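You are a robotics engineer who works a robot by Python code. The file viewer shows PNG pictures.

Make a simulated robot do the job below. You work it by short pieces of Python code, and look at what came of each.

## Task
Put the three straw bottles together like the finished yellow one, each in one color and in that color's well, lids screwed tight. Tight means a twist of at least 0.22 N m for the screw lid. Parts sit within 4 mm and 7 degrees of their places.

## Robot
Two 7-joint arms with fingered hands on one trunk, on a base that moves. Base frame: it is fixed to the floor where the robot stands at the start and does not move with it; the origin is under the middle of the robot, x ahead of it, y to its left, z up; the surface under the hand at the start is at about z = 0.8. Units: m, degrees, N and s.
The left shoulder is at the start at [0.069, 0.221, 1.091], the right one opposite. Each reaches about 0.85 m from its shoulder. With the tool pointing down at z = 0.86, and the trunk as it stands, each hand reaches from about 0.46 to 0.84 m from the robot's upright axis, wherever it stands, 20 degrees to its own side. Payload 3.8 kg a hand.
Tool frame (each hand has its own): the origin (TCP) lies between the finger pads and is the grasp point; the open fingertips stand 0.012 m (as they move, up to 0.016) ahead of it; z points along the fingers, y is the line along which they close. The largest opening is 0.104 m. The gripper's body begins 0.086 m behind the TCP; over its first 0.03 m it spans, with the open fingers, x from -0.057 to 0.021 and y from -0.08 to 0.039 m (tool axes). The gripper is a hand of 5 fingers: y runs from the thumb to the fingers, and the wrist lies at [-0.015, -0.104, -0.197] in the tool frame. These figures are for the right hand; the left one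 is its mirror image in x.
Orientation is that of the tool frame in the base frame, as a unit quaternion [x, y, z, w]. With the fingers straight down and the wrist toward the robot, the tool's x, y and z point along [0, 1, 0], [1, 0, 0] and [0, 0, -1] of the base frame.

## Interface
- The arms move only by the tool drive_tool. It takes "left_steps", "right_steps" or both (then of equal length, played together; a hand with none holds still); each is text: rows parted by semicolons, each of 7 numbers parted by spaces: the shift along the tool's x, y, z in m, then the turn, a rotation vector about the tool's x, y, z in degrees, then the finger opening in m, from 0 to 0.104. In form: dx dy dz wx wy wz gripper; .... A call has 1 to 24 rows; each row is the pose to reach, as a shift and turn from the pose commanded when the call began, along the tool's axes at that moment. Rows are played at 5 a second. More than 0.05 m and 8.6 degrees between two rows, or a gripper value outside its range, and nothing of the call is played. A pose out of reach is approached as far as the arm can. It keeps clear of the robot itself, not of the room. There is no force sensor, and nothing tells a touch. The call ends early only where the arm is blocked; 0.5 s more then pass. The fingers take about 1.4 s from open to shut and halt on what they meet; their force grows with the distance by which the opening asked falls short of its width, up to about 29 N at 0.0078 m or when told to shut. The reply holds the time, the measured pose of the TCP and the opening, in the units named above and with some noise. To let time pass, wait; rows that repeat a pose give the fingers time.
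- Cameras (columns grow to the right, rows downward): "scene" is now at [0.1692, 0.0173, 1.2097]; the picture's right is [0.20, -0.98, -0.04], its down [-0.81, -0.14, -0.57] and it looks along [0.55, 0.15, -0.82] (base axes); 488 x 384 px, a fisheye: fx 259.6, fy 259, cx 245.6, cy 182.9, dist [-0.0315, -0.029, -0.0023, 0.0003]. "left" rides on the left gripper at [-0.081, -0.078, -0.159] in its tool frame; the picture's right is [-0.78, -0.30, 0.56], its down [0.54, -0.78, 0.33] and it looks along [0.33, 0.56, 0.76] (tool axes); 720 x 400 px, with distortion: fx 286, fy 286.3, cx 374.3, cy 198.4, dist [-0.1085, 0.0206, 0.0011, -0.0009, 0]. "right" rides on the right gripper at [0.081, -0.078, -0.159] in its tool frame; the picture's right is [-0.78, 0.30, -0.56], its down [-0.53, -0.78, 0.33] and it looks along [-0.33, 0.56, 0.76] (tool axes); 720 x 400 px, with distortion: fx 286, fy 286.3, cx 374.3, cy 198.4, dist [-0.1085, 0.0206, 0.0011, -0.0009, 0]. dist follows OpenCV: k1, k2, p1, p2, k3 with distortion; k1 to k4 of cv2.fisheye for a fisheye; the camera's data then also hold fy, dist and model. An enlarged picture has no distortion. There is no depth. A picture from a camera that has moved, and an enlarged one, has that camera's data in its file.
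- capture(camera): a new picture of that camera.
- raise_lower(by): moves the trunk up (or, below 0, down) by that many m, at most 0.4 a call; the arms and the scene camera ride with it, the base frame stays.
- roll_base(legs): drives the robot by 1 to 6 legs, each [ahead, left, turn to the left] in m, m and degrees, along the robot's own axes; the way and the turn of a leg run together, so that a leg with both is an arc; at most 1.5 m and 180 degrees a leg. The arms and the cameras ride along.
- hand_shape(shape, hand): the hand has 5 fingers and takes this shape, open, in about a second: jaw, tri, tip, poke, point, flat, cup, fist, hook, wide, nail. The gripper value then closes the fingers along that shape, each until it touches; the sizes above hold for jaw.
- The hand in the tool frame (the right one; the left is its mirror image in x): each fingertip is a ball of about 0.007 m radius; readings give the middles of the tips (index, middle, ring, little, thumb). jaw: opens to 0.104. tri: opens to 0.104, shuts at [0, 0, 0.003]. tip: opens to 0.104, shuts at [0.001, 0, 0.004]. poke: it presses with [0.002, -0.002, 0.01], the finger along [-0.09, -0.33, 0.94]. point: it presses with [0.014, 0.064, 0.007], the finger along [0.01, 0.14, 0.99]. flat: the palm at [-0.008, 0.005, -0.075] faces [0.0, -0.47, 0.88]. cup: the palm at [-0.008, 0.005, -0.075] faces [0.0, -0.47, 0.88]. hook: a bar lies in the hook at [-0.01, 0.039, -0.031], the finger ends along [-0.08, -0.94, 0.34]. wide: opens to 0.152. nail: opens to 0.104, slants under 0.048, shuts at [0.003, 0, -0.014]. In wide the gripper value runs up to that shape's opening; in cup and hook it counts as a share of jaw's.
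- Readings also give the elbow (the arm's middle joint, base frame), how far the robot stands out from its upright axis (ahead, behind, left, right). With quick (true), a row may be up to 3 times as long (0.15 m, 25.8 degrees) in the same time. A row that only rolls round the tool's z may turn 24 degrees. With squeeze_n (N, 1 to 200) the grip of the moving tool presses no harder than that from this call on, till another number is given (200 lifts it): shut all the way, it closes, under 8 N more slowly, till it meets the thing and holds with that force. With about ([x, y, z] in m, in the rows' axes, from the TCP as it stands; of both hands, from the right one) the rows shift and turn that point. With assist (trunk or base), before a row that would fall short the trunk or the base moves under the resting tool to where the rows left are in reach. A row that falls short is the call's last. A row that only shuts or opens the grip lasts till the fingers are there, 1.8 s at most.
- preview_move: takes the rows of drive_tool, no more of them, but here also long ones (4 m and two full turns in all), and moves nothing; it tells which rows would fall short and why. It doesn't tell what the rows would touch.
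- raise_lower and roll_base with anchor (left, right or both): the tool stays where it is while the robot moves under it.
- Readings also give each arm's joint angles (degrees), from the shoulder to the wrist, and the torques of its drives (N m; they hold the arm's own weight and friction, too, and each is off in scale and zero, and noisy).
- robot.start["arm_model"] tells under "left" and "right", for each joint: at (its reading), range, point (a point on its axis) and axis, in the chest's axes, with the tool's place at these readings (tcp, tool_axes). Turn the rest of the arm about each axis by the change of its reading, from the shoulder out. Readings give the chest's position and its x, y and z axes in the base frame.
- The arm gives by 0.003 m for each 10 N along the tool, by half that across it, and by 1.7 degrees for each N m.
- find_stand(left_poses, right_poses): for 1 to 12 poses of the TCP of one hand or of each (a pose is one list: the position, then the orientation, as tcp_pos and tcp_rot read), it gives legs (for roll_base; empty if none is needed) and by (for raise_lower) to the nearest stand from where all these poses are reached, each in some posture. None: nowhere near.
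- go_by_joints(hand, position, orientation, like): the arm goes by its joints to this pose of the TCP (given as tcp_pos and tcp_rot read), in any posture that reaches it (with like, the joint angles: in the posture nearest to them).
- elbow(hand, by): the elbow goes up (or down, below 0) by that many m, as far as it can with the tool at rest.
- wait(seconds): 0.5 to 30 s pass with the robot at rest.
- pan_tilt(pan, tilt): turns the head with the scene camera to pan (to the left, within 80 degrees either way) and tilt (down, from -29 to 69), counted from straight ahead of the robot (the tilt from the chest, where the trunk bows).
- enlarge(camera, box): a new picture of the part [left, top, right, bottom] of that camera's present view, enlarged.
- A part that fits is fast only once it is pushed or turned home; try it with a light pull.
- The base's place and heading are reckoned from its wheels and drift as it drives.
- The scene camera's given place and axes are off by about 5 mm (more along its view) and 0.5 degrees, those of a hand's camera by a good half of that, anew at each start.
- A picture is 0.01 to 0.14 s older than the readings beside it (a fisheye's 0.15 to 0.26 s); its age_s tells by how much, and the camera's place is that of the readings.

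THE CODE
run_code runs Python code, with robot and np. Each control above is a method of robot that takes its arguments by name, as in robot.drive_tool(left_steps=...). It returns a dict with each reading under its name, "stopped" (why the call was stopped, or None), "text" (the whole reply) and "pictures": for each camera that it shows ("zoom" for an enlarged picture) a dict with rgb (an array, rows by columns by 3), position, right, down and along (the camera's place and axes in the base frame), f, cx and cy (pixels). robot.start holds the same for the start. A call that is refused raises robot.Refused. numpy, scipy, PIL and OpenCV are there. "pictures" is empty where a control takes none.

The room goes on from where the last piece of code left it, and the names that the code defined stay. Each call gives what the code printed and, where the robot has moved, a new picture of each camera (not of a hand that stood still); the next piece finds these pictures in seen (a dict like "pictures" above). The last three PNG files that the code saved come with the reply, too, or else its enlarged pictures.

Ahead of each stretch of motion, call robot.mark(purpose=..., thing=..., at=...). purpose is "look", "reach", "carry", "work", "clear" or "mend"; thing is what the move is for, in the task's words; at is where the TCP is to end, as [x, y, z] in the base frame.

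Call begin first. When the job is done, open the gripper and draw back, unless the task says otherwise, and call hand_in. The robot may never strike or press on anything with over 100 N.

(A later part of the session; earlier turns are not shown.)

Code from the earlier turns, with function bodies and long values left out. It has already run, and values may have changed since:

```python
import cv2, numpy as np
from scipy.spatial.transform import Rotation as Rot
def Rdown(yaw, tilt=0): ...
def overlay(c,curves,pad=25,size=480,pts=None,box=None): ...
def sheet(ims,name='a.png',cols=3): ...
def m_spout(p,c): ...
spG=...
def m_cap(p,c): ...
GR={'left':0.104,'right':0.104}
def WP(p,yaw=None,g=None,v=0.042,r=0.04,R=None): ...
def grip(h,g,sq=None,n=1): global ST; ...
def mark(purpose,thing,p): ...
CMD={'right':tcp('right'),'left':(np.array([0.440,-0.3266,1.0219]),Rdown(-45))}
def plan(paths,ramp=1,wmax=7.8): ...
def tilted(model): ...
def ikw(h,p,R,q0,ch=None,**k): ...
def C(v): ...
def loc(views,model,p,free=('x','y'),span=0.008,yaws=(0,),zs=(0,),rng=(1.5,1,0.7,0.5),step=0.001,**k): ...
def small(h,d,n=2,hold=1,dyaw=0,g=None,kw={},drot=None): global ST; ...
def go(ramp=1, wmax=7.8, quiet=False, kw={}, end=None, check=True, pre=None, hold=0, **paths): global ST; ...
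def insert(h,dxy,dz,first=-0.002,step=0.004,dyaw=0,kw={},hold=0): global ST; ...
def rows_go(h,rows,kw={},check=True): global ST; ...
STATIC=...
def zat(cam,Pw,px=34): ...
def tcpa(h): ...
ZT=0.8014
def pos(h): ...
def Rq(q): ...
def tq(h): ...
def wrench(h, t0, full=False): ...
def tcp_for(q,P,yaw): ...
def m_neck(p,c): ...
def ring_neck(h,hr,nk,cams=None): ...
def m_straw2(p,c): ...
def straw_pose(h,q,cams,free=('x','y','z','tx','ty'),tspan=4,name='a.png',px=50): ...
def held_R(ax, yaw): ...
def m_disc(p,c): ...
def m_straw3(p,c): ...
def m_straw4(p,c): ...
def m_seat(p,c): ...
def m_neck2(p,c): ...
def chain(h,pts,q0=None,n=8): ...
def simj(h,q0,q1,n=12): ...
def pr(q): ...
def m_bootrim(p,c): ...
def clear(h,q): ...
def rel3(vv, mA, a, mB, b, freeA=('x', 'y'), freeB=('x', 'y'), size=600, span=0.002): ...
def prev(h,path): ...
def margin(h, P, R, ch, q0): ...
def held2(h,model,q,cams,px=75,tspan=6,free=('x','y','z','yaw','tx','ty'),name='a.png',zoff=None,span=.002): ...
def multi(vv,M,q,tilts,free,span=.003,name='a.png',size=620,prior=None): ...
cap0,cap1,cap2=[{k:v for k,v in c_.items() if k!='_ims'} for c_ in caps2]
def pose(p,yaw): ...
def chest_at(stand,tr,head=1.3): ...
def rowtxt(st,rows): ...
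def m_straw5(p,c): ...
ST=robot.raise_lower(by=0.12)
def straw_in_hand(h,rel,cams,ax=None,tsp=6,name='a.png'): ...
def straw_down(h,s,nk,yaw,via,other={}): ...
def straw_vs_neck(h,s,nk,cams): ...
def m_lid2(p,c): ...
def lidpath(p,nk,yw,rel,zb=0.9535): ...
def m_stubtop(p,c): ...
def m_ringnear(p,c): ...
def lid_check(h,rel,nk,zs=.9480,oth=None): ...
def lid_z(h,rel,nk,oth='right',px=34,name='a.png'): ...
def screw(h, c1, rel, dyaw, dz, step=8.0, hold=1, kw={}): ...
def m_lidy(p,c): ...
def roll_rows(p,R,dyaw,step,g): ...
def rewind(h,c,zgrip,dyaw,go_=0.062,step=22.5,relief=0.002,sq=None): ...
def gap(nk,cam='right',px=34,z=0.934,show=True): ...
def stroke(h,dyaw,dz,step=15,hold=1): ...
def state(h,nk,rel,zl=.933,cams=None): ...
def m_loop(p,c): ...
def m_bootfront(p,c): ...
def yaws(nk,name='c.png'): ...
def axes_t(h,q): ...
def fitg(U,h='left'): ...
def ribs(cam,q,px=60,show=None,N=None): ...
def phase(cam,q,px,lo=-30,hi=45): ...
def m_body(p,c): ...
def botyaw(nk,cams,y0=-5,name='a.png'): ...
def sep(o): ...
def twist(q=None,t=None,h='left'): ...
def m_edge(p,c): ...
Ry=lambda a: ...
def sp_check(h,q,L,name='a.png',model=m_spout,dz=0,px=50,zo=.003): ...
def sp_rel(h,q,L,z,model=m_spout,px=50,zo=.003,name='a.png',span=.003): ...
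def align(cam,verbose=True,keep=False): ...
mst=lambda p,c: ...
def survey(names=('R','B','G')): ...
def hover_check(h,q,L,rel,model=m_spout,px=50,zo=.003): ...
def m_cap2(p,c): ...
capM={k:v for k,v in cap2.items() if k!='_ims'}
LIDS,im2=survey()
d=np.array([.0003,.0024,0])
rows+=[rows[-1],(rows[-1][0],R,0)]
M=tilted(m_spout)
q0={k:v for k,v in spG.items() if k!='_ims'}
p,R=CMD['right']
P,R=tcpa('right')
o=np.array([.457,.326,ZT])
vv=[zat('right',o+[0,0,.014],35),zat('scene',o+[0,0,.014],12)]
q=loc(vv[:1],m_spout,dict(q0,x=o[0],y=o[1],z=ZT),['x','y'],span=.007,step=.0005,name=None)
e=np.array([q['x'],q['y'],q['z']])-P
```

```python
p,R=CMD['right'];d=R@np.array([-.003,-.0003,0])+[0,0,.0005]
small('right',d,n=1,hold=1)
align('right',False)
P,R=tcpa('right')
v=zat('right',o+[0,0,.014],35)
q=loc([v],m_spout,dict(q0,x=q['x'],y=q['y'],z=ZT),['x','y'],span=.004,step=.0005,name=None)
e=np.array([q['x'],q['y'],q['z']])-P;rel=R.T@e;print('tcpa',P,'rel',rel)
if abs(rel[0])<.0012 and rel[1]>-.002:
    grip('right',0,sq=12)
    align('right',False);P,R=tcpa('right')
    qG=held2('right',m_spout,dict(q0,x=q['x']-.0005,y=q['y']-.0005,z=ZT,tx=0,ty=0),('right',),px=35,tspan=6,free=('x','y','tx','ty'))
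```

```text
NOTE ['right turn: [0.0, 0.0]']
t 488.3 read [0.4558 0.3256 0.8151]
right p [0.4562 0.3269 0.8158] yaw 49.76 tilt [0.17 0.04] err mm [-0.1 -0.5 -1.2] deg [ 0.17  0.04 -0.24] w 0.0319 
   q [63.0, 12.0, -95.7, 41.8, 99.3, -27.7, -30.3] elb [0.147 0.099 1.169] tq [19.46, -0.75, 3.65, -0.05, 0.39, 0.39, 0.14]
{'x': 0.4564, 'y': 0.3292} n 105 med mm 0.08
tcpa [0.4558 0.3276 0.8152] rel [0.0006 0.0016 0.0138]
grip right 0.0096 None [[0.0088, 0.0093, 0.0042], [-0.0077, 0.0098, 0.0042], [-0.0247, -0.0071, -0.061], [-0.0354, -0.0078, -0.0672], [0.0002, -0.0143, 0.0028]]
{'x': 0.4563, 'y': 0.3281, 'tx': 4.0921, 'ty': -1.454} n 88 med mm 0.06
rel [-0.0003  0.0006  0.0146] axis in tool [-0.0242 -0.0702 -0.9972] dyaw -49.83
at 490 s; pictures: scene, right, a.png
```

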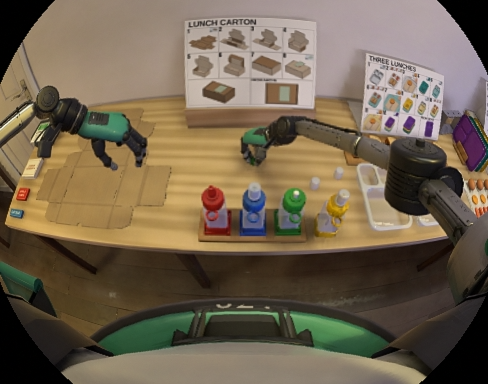

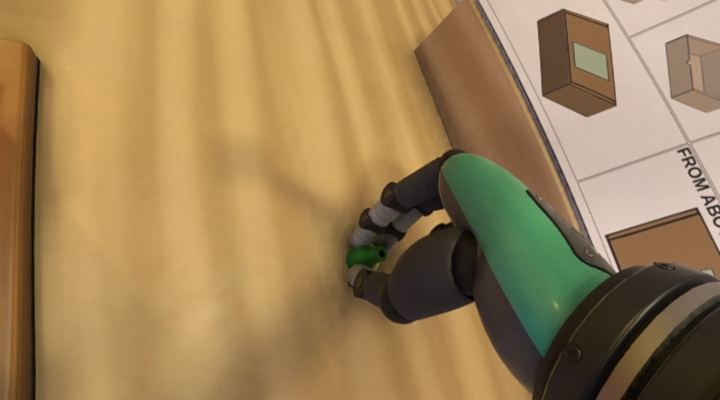

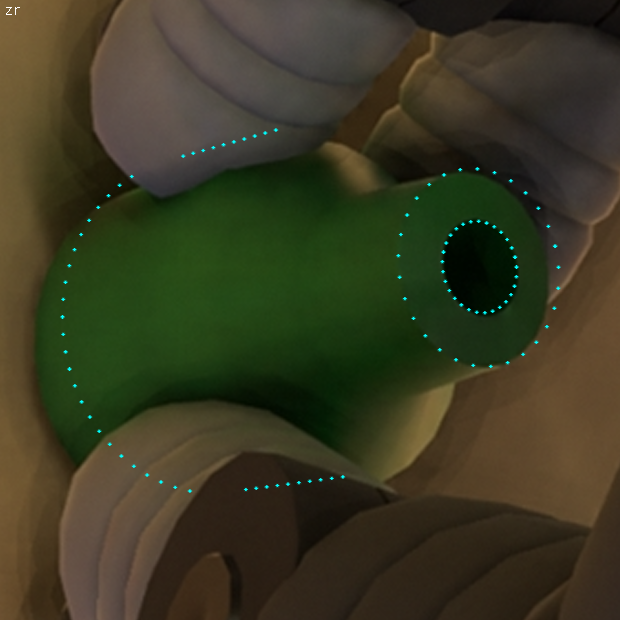

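```python
P,R=tcpa('right');o=P+R@np.array([0,-.002,.014])
v=zat('right',o+[0,0,.014],35)
q=multi([v],M,dict(q0,x=o[0],y=o[1],z=ZT),[(a,b) for a in(-6,-3,0,3) for b in(-3,0,3,6)],['x','y','tx','ty'],span=.003,size=600,prior=dict(tx=10,ty=10),name='b.png');pr(q)
relS=R.T@(np.array([q['x'],q['y'],q['z']])-P);print('rel',relS,'axis',R.T@Rq(q)[:,2])
LIDG=dict(LIDS['G']);LIDB=dict(LIDS['B']);LIDR=dict(LIDS['R'])
p,R=CMD['right'];yw=80
tp=np.array([LIDG['x']-.0003,LIDG['y']+.0015,.9765])-Rdown(yw)@relS
path=[WP(p+[0,0,.02],50,v=.012,r=.005),WP(p+[-.003,-.002,.10],53,r=.03),WP([.37,.285,1.0],68,r=.04),WP(tp+[.008,.002,.028],yw,r=.014),WP(tp,yw,v=.012)]
o_=plan(dict(right=path));q_=np.array(ST['right_joint angles'],float)
for r in o_['right'][1]:
    q_,ok=ikw('right',r[0],r[1],q_);c=clear('right',q_);print(np.round(r[0],3),ok,c[2]['B'],c[2]['G'],c[2]['yel'])
print(prev('right',path))
```

```text
{'x': 0.4525, 'y': 0.3258, 'z': 0.8014, 'H': 0.027, 'rh': 0.0023, 'rt': 0.005, 'r': 0.0094, 'tx': -0.5833, 'ty': 4.7012}
rel [ 0.0012 -0.0036  0.0136] axis [-0.0536  0.0614 -0.9967]
[0.456 0.327 0.823] True (0.165, 0.087) (0.121, 0.113) (0.124, 0.198)
[0.456 0.327 0.834] True (0.171, 0.088) (0.129, 0.114) (0.132, 0.199)
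[0.455 0.327 0.869] True (0.191, 0.101) (0.156, 0.122) (0.158, 0.202)
[0.451 0.324 0.908] True (0.214, 0.124) (0.185, 0.138) (0.186, 0.209)
[0.431 0.315 0.939] True (0.232, 0.142) (0.206, 0.146) (0.206, 0.205)
[0.405 0.302 0.965] True (0.249, 0.163) (0.22, 0.156) (0.22, 0.2)
[0.377 0.289 0.989] True (0.267, 0.187) (0.235, 0.174) (0.234, 0.202)
[0.343 0.277 1.004] True (0.278, 0.207) (0.243, 0.188) (0.239, 0.203)
[0.306 0.265 1.01 ] True (0.284, 0.223) (0.245, 0.196) (0.237, 0.204)
[0.269 0.253 1.016] True (0.292, 0.243) (0.251, 0.211) (0.238, 0.211)
[0.249 0.247 1.006] True (0.288, 0.246) (0.244, 0.21) (0.229, 0.205)
[0.246 0.246 0.995] True (0.279, 0.239) (0.234, 0.202) (0.218, 0.196)
[0.245 0.246 0.99 ] True (0.276, 0.236) (0.229, 0.198) (0.212, 0.192)
(13, 'every row is in reach')
at 490 s; pictures: scene, b.png
```

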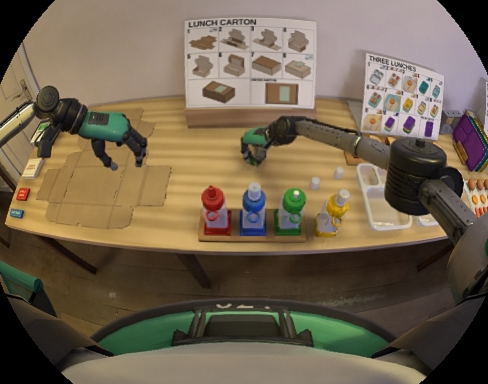

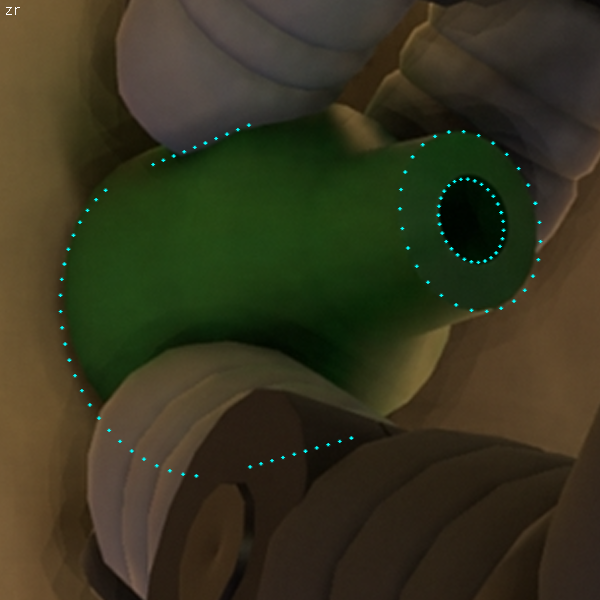

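```python
a_t=np.array([-.0536,.0614,-.9967]);aw=Rdown(yw)@a_t
rv=np.cross(aw,[0,0,1]);Rn=Rot.from_rotvec(rv*.85).as_matrix()@Rdown(yw)
tp=np.array([LIDG['x']-.0003,LIDG['y']+.0015,.977])-Rn@relS
path[-2]=WP(tp+[.008,.002,.028],yw,R=Rn,r=.014);path[-1]=WP(tp,yw,R=Rn,v=.012)
mark('carry','green spout',tp)
go(right=path,hold=1);print(ST['right_fingertips'])
STATIC.pop('LIDG',None);STATIC['LIDR']=m_lid2
def hover_check(h,q,L,rel,model=m_spout,px=50,zo=.003):
    align(h);align('scene',False)
    P,R=tcpa(h);o=P+R@rel;print('pred',o)
    vv=[zat(h,o+[0,0,zo],px),zat('scene',o,16)]
    M=tilted(model);q={k:v for k,v in q.items() if k not in('_ims','rel','Rrel')};q.update(x=o[0],y=o[1],z=o[2],tx=0,ty=0)
    q=multi(vv,M,q,[(a,b) for a in(-4,0,4) for b in(-4,0,4)],['x','y','z','tx','ty'],name=None,prior=dict(z=.002,tx=8,ty=8));pr({k:q[k] for k in('x','y','z','tx','ty')})
    for v in vv:
        a=multi([v],M,q,[(q['tx']+a,q['ty']+b) for a in(-3,0,3) for b in(-3,0,3)],['x','y','tx','ty'],span=.002,name=None,prior=dict(tx=8,ty=8));print(v['name'],'tilt %.1f %.1f'%(a['tx'],a['ty']))
    d=rel3(vv,M,q,m_lid2,L,span=.003,size=800);print('over boss %.1f'%((d[2]-.0252)*1e3));return q,d
q,d=hover_check('right',q0,LIDG,relS)
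```

```text
NOTE ['right turn: [160.0, -170.0]']
t 493.5 14 rows
right p [0.2422 0.2418 0.9899] yaw 80.10 tilt [ 2.87 -2.95] err mm [-1.7 -3.4 -0.9] deg [0.37 0.14 0.11] w 0.0099 
   q [80.4, 65.1, -101.3, 120.1, 95.8, -37.4, -35.2] elb [ 0.037 -0.126  1.276] tq [13.38, 2.02, 5.57, 0.29, 0.4, 0.46, 0.17]
[[0.0088, 0.0093, 0.0042], [-0.0077, 0.0098, 0.0042], [-0.0253, -0.0039, -0.0642], [-0.0367, -0.0055, -0.0704], [0.0002, -0.0143, 0.0028]]
align right mm [ 0.07 -1.21  0.26] deg [ 0.03  -0.131 -0.049] nA 25 {'cap1': 0.2, 'LIDR': 0.9}
pred [0.2404 0.2403 0.9762]
{'x': 0.2413, 'y': 0.2415, 'z': 0.9753, 'tx': 1.6514, 'ty': 0.0739}
zr tilt 2.1 0.4
zs tilt 2.6 0.4
zr A 0.2417 0.2416 B 0.2438 0.2405 A-B [-2.1  1.1] slope [0.69 0.46]
zs A 0.2410 0.2416 B 0.2431 0.2408 A-B [-2.1  0.8] slope [ 0.66 -0.24]
A-B mm [-2.3  0.9] dz 44.5 res [ 0. -0. -0.  0.]
over boss 19.3
at 493 s; pictures: scene, right, a.png
```

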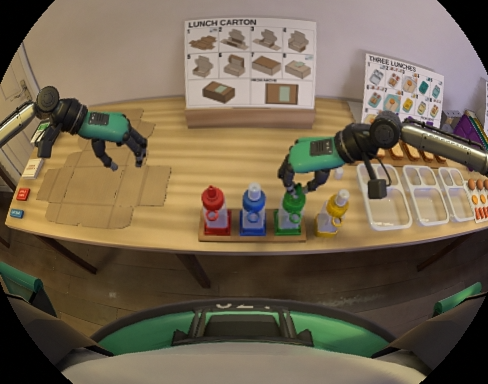

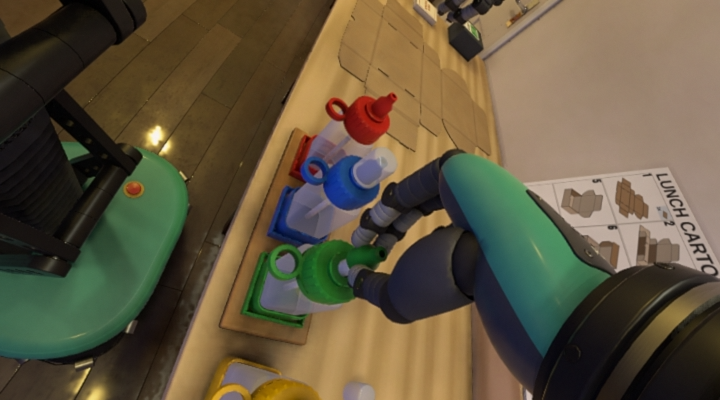

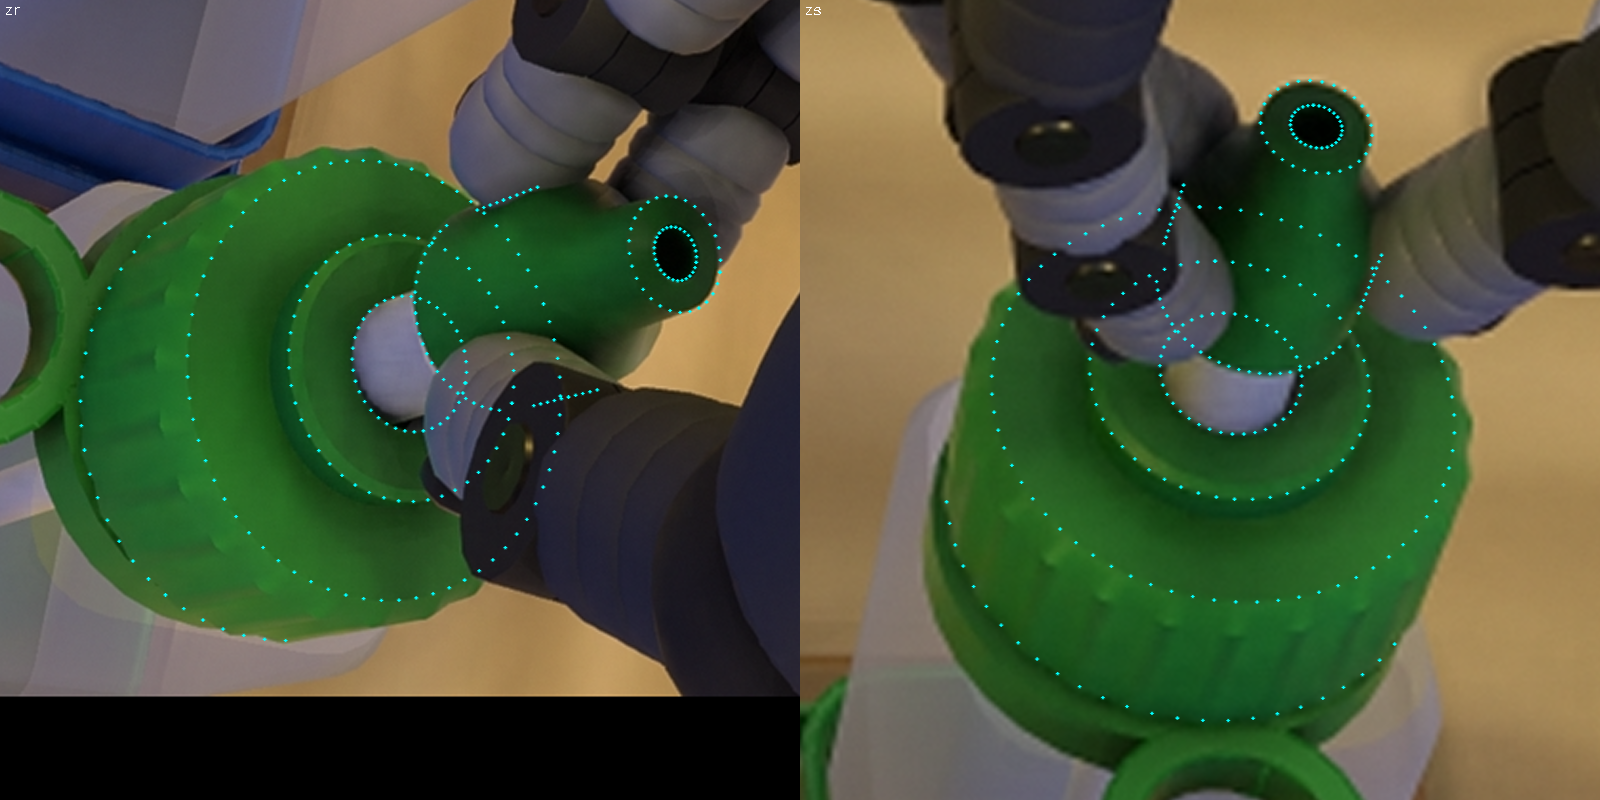

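```python
p,R=CMD['right'];Q=Rot.from_euler('x',-1.8,degrees=True).as_matrix();lev=R@relS-Q@R@relS
small('right',np.array([.0012,-.0006,-.0025])+lev,n=2,hold=1,drot=[-1.8,0,0])
q,d=hover_check('right',q0,LIDG,relS)
```

```text
NOTE ['right turn: [160.0, -170.0]']
t 494.4 read [0.2442 0.2432 0.9879]
right p [0.2451 0.2427 0.988 ] yaw 80.09 tilt [ 1.04 -3.  ] err mm [ 0.  -2.4 -0.3] deg [0.35 0.09 0.05] w 0.0102 
   q [81.0, 63.6, -101.6, 119.6, 93.4, -38.6, -32.5] elb [ 0.045 -0.118  1.276] tq [12.89, 2.3, 5.55, 0.72, 0.23, 0.56, 0.17]
align right mm [ 0.01 -1.59  0.48] deg [ 0.063 -0.146 -0.057] nA 24 {'cap1': 0.2, 'LIDR': 0.9}
pred [0.2432 0.2413 0.9742]
{'x': 0.2442, 'y': 0.243, 'z': 0.9734, 'tx': 0.4127, 'ty': 0.6563}
zr tilt 0.3 0.9
zs tilt 0.3 0.8
zr A 0.2443 0.2430 B 0.2438 0.2407 A-B [0.5 2.3] slope [0.68 0.43]
zs A 0.2441 0.2430 B 0.2431 0.2407 A-B [0.9 2.3] slope [ 0.66 -0.24]
A-B mm [0.7 2.3] dz 42.2 res [ 0.2 -0.  -0.2  0. ]
over boss 17.0
at 495 s; pictures: scene, a.png
```

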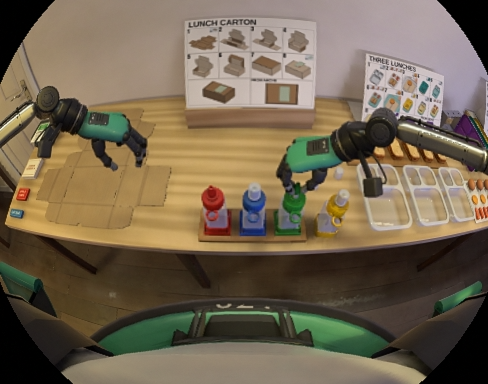

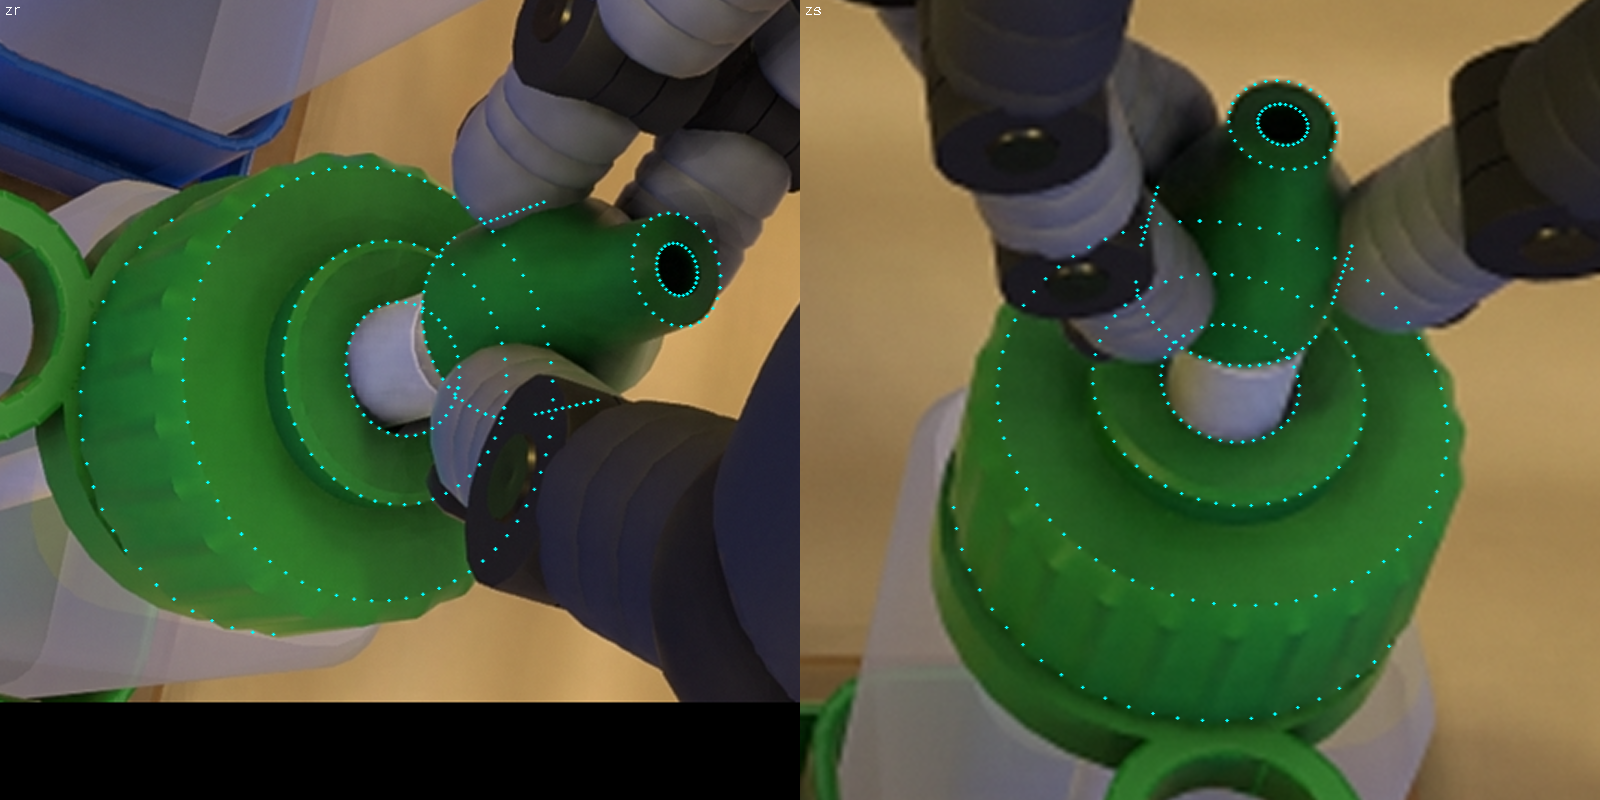

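```python
t0=tq('right')
p,R=CMD['right'];dd=np.array([-.0008,-.0014,0])
rows=[(p+dd,R,0),(p+dd+[0,0,-.001],R,0)]+[(p+dd+[0,0,z],R,0) for z in(-.004,-.007,-.0105)]
rows_go('right',rows)
wrench('right',t0);print(ST['right_fingertips'])
align('right',False);align('scene',False)
d=sp_rel('right',dict(q,tx=0,ty=0),LIDG,.965);print('over boss %.1f'%((d[2]-.0252)*1e3))
```

```text
NOTE ['right turn: [160.0, -170.0]']
t 496.0 read [0.2438 0.2426 0.9798]
right p [0.2438 0.2422 0.9797] yaw 80.06 tilt [ 0.96 -3.05] err mm [-0.5 -1.5  1.9] deg [0.27 0.04 0.02] w 0.0109 
   q [79.9, 63.3, -102.0, 119.0, 92.7, -37.7, -32.8] elb [ 0.049 -0.119  1.273] tq [11.74, 0.93, 4.48, -0.07, 0.23, 0.51, 0.11]
F [ 0.6  1.9 -4.1] M [0.01 0.03 0.04]
[[0.0093, 0.0098, 0.0026], [-0.0091, 0.0098, 0.0042], [-0.0253, -0.0039, -0.0642], [-0.0367, -0.0055, -0.0704], [0.0001, -0.0152, 0.0039]]
zr A 0.2449 0.2426 B 0.2437 0.2423 A-B [1.1 0.3] slope [0.69 0.42]
zs A 0.2443 0.2420 B 0.2432 0.2422 A-B [ 1.1 -0.2] slope [ 0.65 -0.24]
A-B mm [0.7 0. ] dz 34.4 res [-0.  -0.1  0.   0.1]
over boss 9.2
at 496 s; pictures: scene, right, a.png
```

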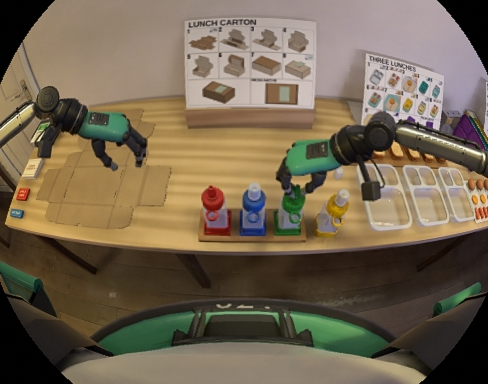

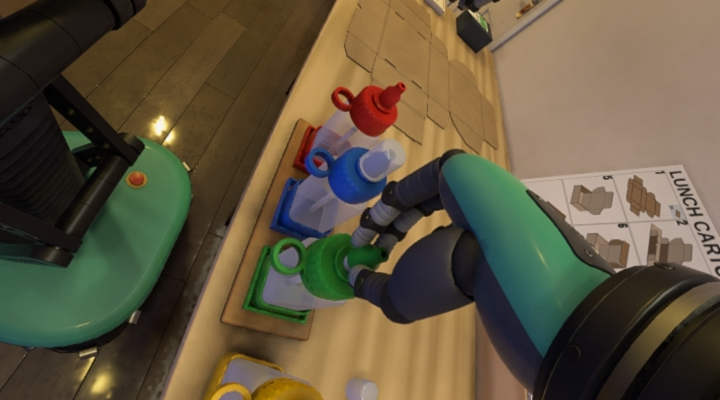

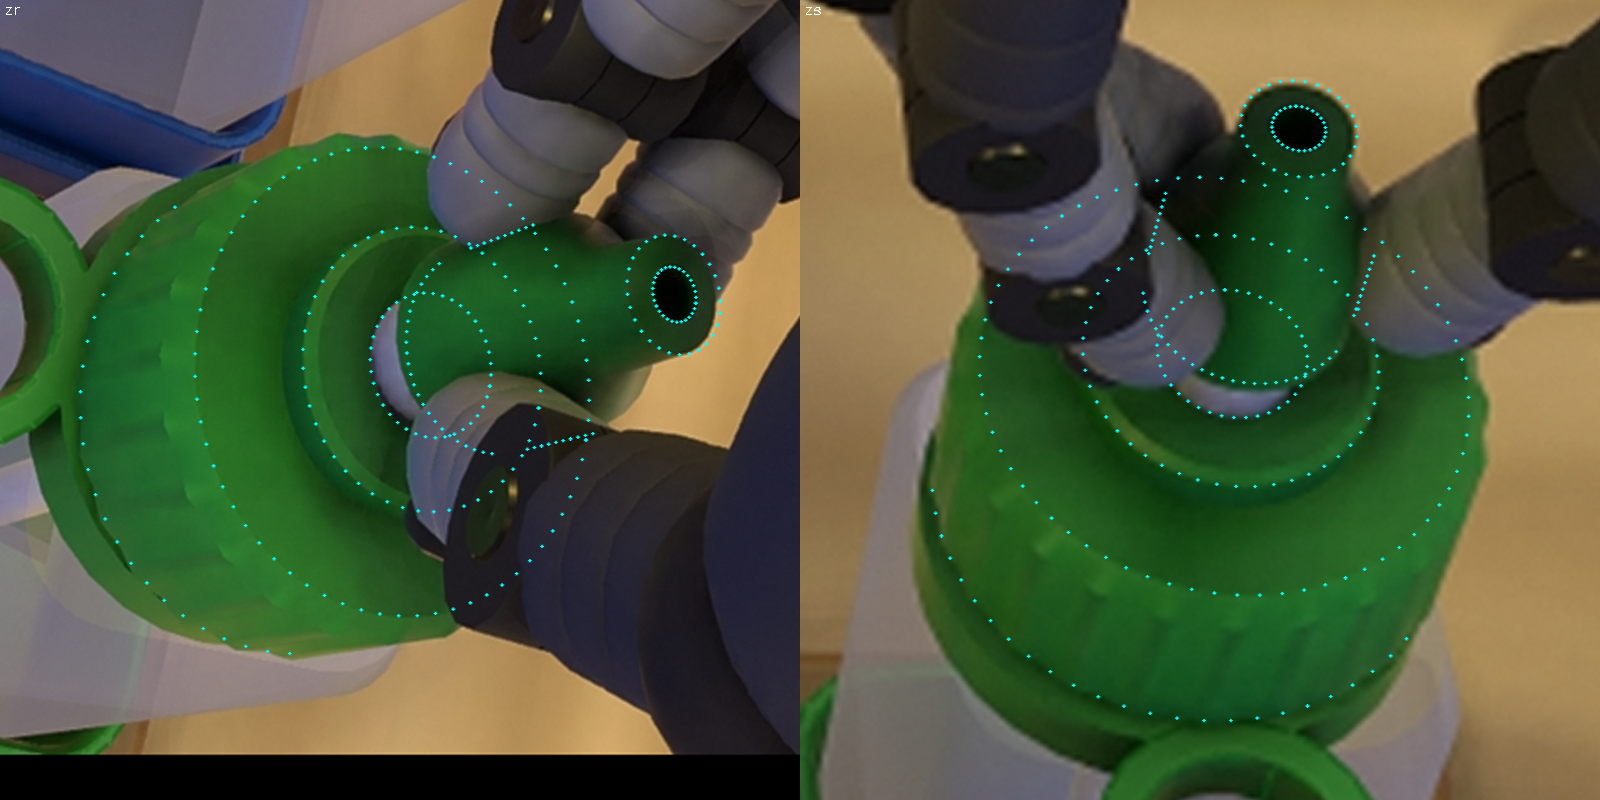

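```python
mark('work','green spout',CMD['right'][0]+[0,0,-.0145])
insert('right',(-.0002,-.001),-0.0145,first=-0.003,step=0.003,hold=1)
wrench('right',t0);print(ST['right_fingertips'])
align('right',False);align('scene',False)
LG2=dict(LIDG,y=.2418)
d=sp_rel('right',dict(q,tx=0,ty=0),LG2,.958,span=.002);print('over boss %.1f'%((d[2]-.0252)*1e3))
b=botyaw((.2435,.2415),dict(scene=24,right=70),y0=2,name='b.png')
```

```text
NOTE ['right turn: [160.0, -170.0]']
t 497.5 read [0.2432 0.2427 0.9681]
right p [0.2432 0.2417 0.9687] yaw 80.10 tilt [ 1.04 -3.15] err mm [-0.9 -1.   5.5] deg [ 0.34 -0.06  0.06] w 0.0109 
   q [78.5, 62.7, -102.2, 118.0, 92.0, -36.5, -33.6] elb [ 0.046 -0.119  1.272] tq [9.68, 1.25, 2.3, -0.61, -0.24, 0.01, 0.12]
F [  1.5   2.  -10.9] M [-0.04  0.03 -0.02]
[[0.009, 0.0085, 0.003], [-0.0108, 0.0093, 0.0028], [-0.0253, -0.0039, -0.0642], [-0.0367, -0.0055, -0.0704], [0.0002, -0.015, 0.0015]]
zr A 0.2429 0.2411 B 0.2440 0.2414 A-B [-1.1 -0.4] slope [0.7  0.43]
zs A 0.2429 0.2417 B 0.2440 0.2412 A-B [-1.   0.4] slope [ 0.64 -0.23]
A-B mm [-0.5  0.1] dz 25.9 res [ 0.   0.1 -0.  -0.1]
over boss 0.7
{'x': 0.2435, 'y': 0.241, 'yaw': 3.4403, 'tx': -0.1962, 'ty': -0.0516} n 115 med mm 0.07
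at 498 s; pictures: scene, right, a.png, b.png
```

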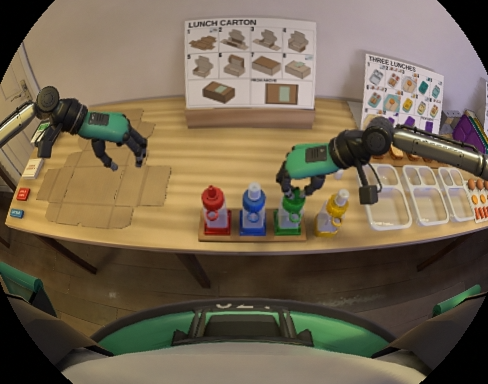

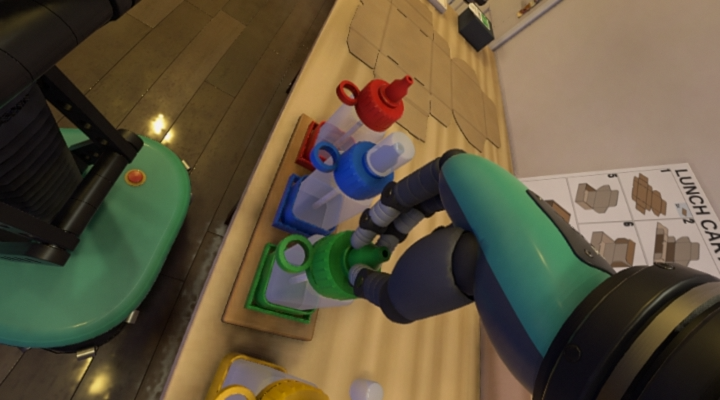

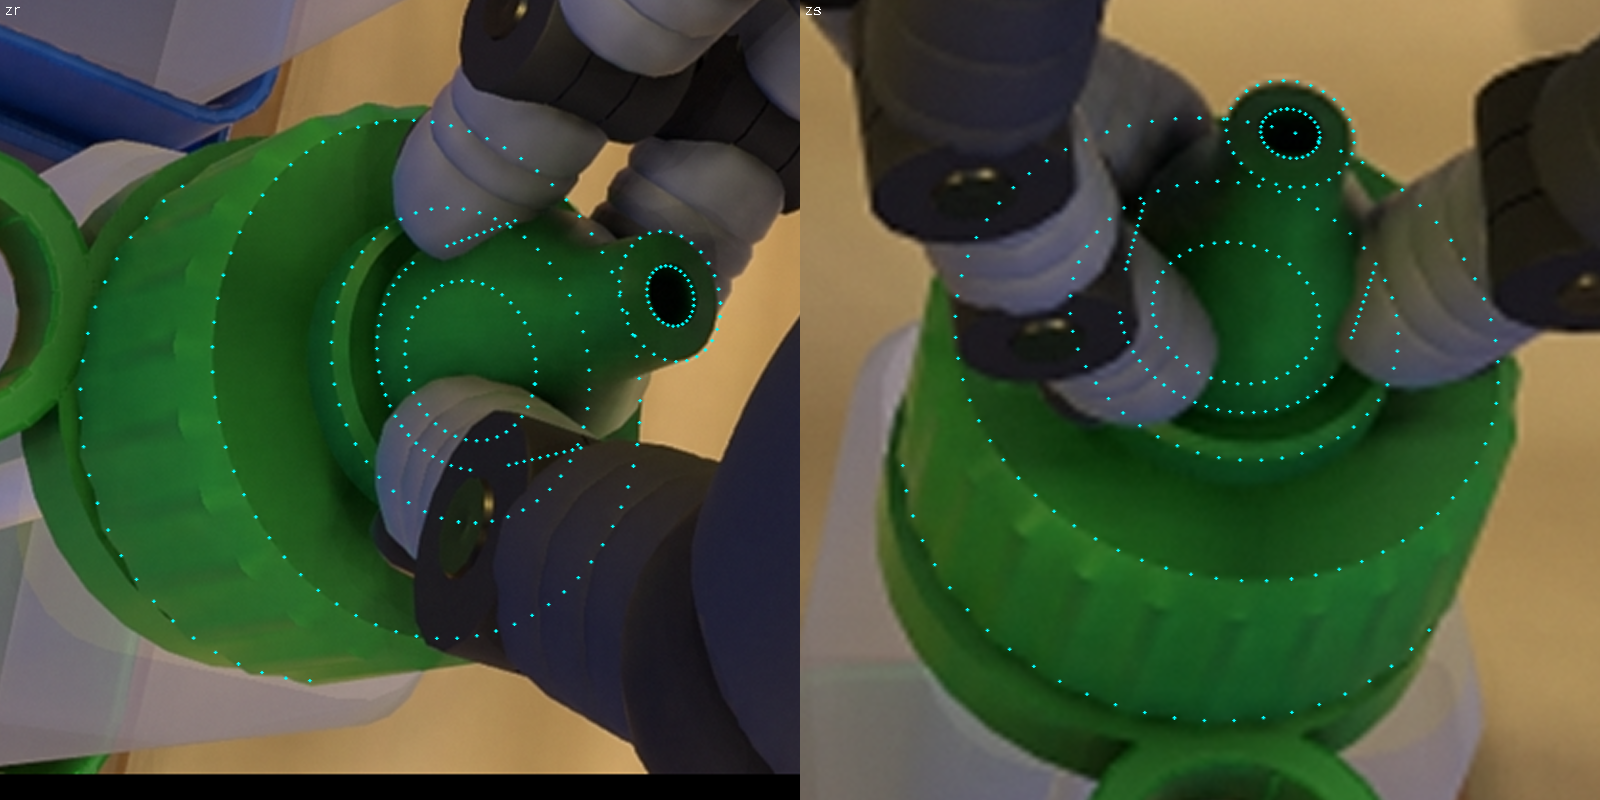

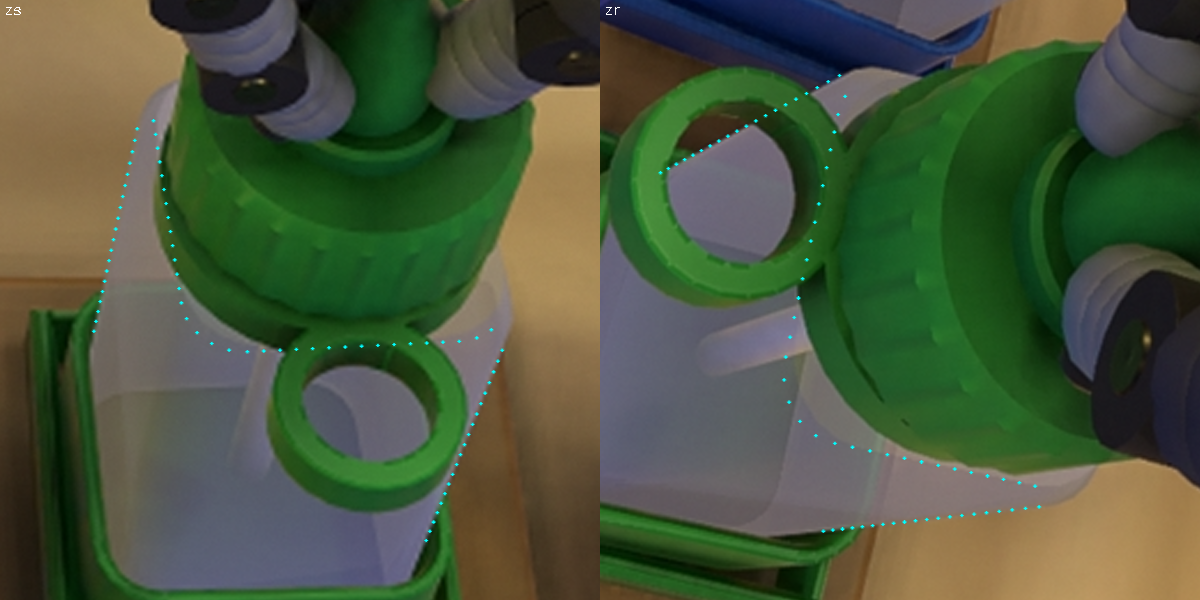

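```python
p,R=CMD['right'];p1=p+[0,0,.005]
hC=np.array([cap1['x'],cap1['y'],.863])
path=[WP(p1+[0,0,.045],81,v=.02,r=.015),WP([.32,.185,1.02],88,r=.04),WP([hC[0]-.002,hC[1]+.002,.95],96,r=.04),WP(hC,97,v=.03)]
print(prev('right',path+[WP(hC-[0,0,.041],97)]))
q_=chain('right',[(.32,.185,1.02,88),(hC[0],hC[1],.8235,97)]);print(clear('right',q_))
mark('clear','green spout',p1+[0,0,.045])
rows_go('right',[(p1,R,0),(p1,R,.04)])
mark('reach','clear cap',hC)
go(right=path,hold=1)
STATIC.pop('LIDR',None)
def cap_hover(name):
    align('right');align('scene',False)
    P,R=tcpa('right');c0=globals()[name]
    c=loc([zat('right',[c0['x'],c0['y'],ZT+.015],30)],m_cap,c0,['x','y'],span=.003,step=.0005,size=600)
    e=np.array([c['x'],c['y'],ZT])-P;print('tcpa',P,'CMD',CMD['right'][0],'cap-tcp',e);return e
e=cap_hover('cap1')
```

```text
(12, 'every row is in reach')
(0.32, 0.185, 1.02, 88) True [ 83.  59. -96.  97. 117. -56. -61.]
(np.float64(0.37006666391939635), np.float64(0.14866738507178778), 0.8235, 97) True [  63.   34.  -93.   48.  127.  -61. -102.]
(array([ 0.118, -0.007,  1.186]), array([0.398, 0.047, 1.021]), {'yel': (0.151, 0.084), 'G': (0.226, 0.173), 'B': (0.306, 0.26), 'R': (0.39, 0.349)})
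  NOTE ['right turn: [160.0, -170.0]']
t 499.4 read [0.2433 0.2429 0.9678]
right p [0.2437 0.2431 0.9671] yaw 80.16 tilt [ 1.02 -3.02] err mm [-0.4  0.4 -1.1] deg [0.32 0.07 0.12] w 0.0408 
   q [78.5, 62.8, -102.2, 118.1, 92.0, -36.7, -33.5] elb [ 0.046 -0.119  1.272] tq [13.59, 1.96, 5.52, 0.83, 0.36, 0.54, 0.15]
  NOTE ['right turn: [40.0, -40.0]']
t 502.1 12 rows
right p [0.3707 0.1486 0.8621] yaw 96.68 tilt [ 0.19 -0.01] err mm [ 0.6 -0.  -0.9] deg [ 0.19 -0.01 -0.32] w 0.0408 
   q [66.4, 39.4, -93.0, 58.2, 125.0, -61.1, -95.3] elb [ 0.113 -0.033  1.206] tq [18.69, 3.12, 4.17, -0.42, 0.68, -0.07, 0.25]
align right mm [ 0.38 -1.73  1.24] deg [0.057 0.019 0.036] nA 23 {'yel2': 2.9, 'cap0': 0.0, 'cap1': 0.7}
{'x': 0.3705, 'y': 0.1481} n 70 med mm 0.12
tcpa [0.3702 0.1509 0.862 ] CMD [0.3701 0.1487 0.863 ] cap-tcp [ 0.0003 -0.0028 -0.0606]
at 502 s; pictures: scene, right, a.png
```

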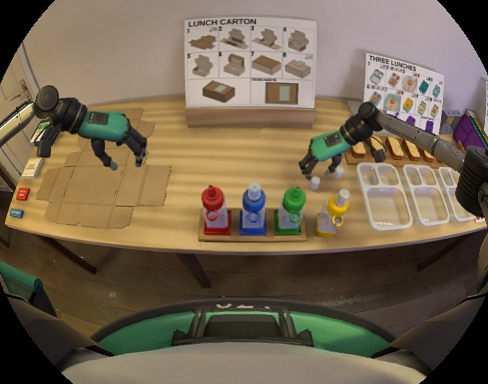

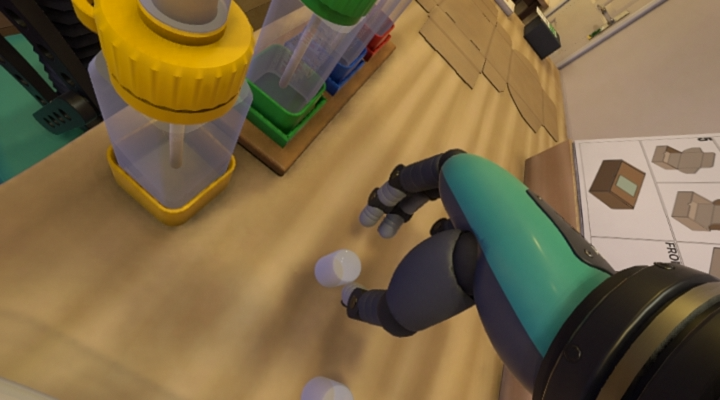

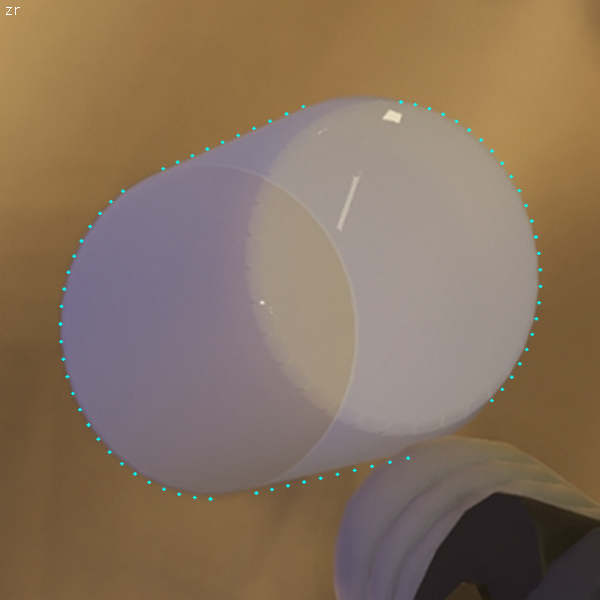

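```python
def cap_grab(name,d,dz):
    p,R=CMD['right'];d=np.array([*d,0])
    mark('reach','clear cap',p+d+[0,0,dz])
    rows=[(p+d*min(1,k/2)+[0,0,dz*t],R,GR['right']) for k,t in enumerate((.2,.47,.7,.88,1),1)]
    rows+=[rows[-1],(rows[-1][0],R,0)]
    rows_go('right',rows,dict(squeeze_n=12));print(ST['right_fingertips'])
    STATIC.pop(name,None)
    align('right',False);align('scene',False);P,R=tcpa('right');o=P+R@np.array([0,-.001,.022])
    vv=[zat('right',o+[0,0,.015],40),zat('scene',o+[0,0,.015],12)]
    q=multi(vv,tilted(m_cap),dict(capM,x=o[0],y=o[1],z=o[2]),[(a,b) for a in(-3,0,3) for b in(-3,0,3)],['x','y','z','tx','ty'],span=.003,size=600,prior=dict(z=.0015,tx=6,ty=6));pr(q)
    rel=R.T@(np.array([q['x'],q['y'],q['z']])-P);print('rel',rel);return rel
relC=cap_grab('cap1',(.0003,-.002),-.040)
```

```text
NOTE ['right turn: [40.0, -20.0]']
t 504.9 read [0.3704 0.1466 0.8234]
right p [0.3704 0.1462 0.824 ] yaw 97.16 tilt [0.13 0.08] err mm [ 0.1 -0.5  1. ] deg [0.13 0.08 0.16] w 0.0207 
   q [61.9, 34.1, -91.1, 48.4, 125.5, -61.7, -101.5] elb [ 0.116 -0.01   1.183] tq [18.25, 3.27, 3.57, -1.19, 0.71, -0.27, 0.13]
[[0.0089, 0.0139, 0.0041], [-0.009, 0.018, 0.0043], [-0.0248, -0.0069, -0.0542], [-0.0362, -0.0081, -0.0624], [0.0003, -0.0202, 0.0028]]
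{'x': 0.3701, 'y': 0.1452, 'z': 0.8013, 'H': 0.0306, 'r': 0.0133, 'rt': 0.0119, 'ri': 0.0098, 'tx': -0.8305, 'ty': 0.4342}
rel [-0.0004 -0.0021  0.0226]
at 505 s; pictures: scene, right, a.png
```

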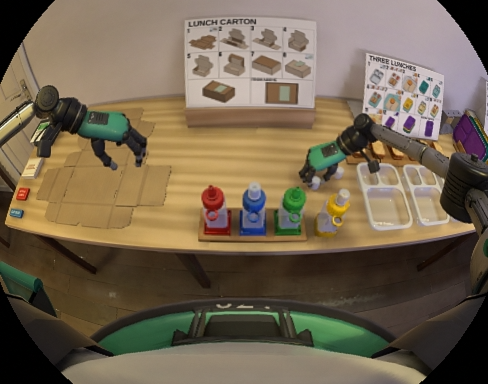

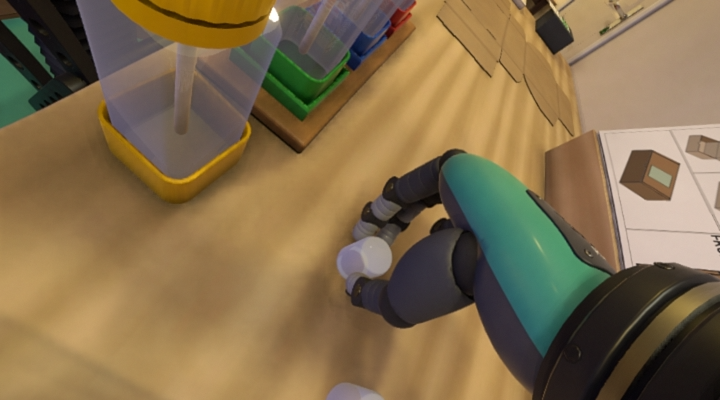

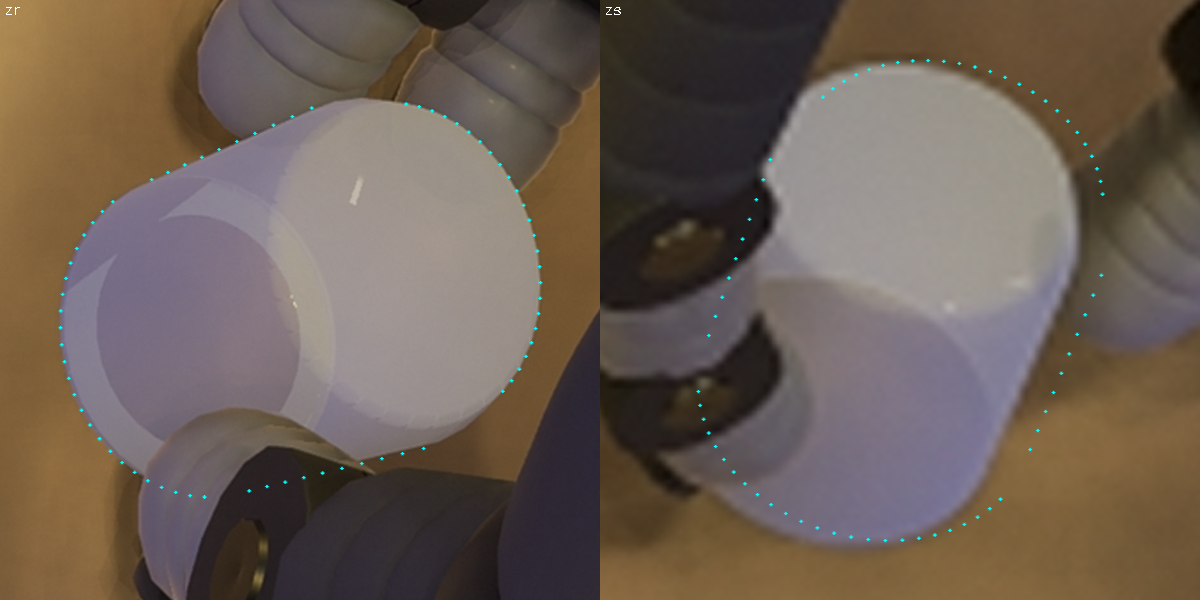

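```python
p,R=CMD['right'];yw=103;relC=np.array([-.0004,-.0016,.0226])
tpC=np.array([LIDR['x'],LIDR['y']+.001,.983])-Rdown(yw)@relC
path=[WP(p+[0,0,.02],97,v=.014,r=.005),WP(p+[0,.004,.11],97,r=.04),WP([.32,.30,1.035],100,r=.05),WP(tpC+[.008,-.010,.036],yw,r=.014),WP(tpC,yw,v=.014)]
o_=plan(dict(right=path));q_=np.array(ST['right_joint angles'],float)
for r in o_['right'][1]:
    q_,ok=ikw('right',r[0],r[1],q_);c=clear('right',q_);print(np.round(r[0],3),ok,c[2]['B'],c[2]['G'],c[2]['yel'])
mark('carry','clear cap',tpC)
go(right=path,hold=1);print(ST['right_fingertips'])
q,d=hover_check('right',capM,LIDR,relC,model=m_cap2,px=55,zo=0)
```

```text
[0.37  0.147 0.83 ] True (0.31, 0.263) (0.231, 0.176) (0.156, 0.087)
[0.37  0.147 0.846] True (0.315, 0.264) (0.238, 0.177) (0.166, 0.091)
[0.37  0.149 0.885] True (0.327, 0.27) (0.254, 0.187) (0.191, 0.109)
[0.368 0.156 0.924] True (0.335, 0.275) (0.269, 0.198) (0.214, 0.133)
[0.36  0.181 0.953] True (0.327, 0.266) (0.268, 0.197) (0.225, 0.148)
[0.35  0.212 0.975] True (0.313, 0.252) (0.262, 0.192) (0.233, 0.162)
[0.339 0.244 0.997] True (0.304, 0.244) (0.263, 0.196) (0.244, 0.182)
[0.328 0.276 1.017] True (0.299, 0.241) (0.267, 0.206) (0.259, 0.205)
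[0.313 0.309 1.032] True (0.292, 0.237) (0.27, 0.216) (0.27, 0.226)
[0.294 0.343 1.038] True (0.281, 0.231) (0.269, 0.222) (0.275, 0.243)
[0.273 0.377 1.04 ] True (0.271, 0.228) (0.268, 0.227) (0.28, 0.261)
[0.253 0.409 1.039] True (0.264, 0.226) (0.269, 0.235) (0.283, 0.279)
[0.248 0.417 1.024] True (0.248, 0.213) (0.256, 0.225) (0.274, 0.273)
[0.245 0.42  1.012] True (0.236, 0.201) (0.244, 0.215) (0.265, 0.267)
[0.244 0.422 1.006] True (0.229, 0.195) (0.239, 0.21) (0.26, 0.264)
  NOTE ['right turn: [20.0, -140.0]']
t 508.6 16 rows
right p [0.2431 0.4201 1.0061] yaw 102.89 tilt [0.28 0.11] err mm [-0.7 -1.9  0.5] deg [ 0.28  0.11 -0.11] w 0.0204 
   q [84.6, 27.1, -99.9, 98.8, 106.3, -47.4, -41.0] elb [0.162 0.023 1.275] tq [16.55, -0.24, 6.46, -0.48, 0.43, 0.51, 0.13]
[[0.0089, 0.0153, 0.0043], [-0.0089, 0.0162, 0.0036], [-0.0247, -0.0046, -0.0669], [-0.0373, -0.006, -0.0708], [0.0002, -0.0169, 0.0026]]
align right no landmarks
pred [0.2438 0.4187 0.9835]
{'x': 0.2431, 'y': 0.4214, 'z': 0.9821, 'tx': -1.4522, 'ty': 2.9544}
zr tilt -3.3 1.5
zs tilt -0.9 1.5
zr A 0.2441 0.4209 B 0.2465 0.4182 A-B [-2.4  2.7] slope [0.39 0.59]
zs A 0.2430 0.4214 B 0.2445 0.4193 A-B [-1.5  2.2] slope [0.68 0.18]
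A-B mm [-2.6  2. ] dz 52.1 res [ 0.2 -0.  -0.2  0. ]
over boss 26.9
at 509 s; pictures: scene, right, a.png
```

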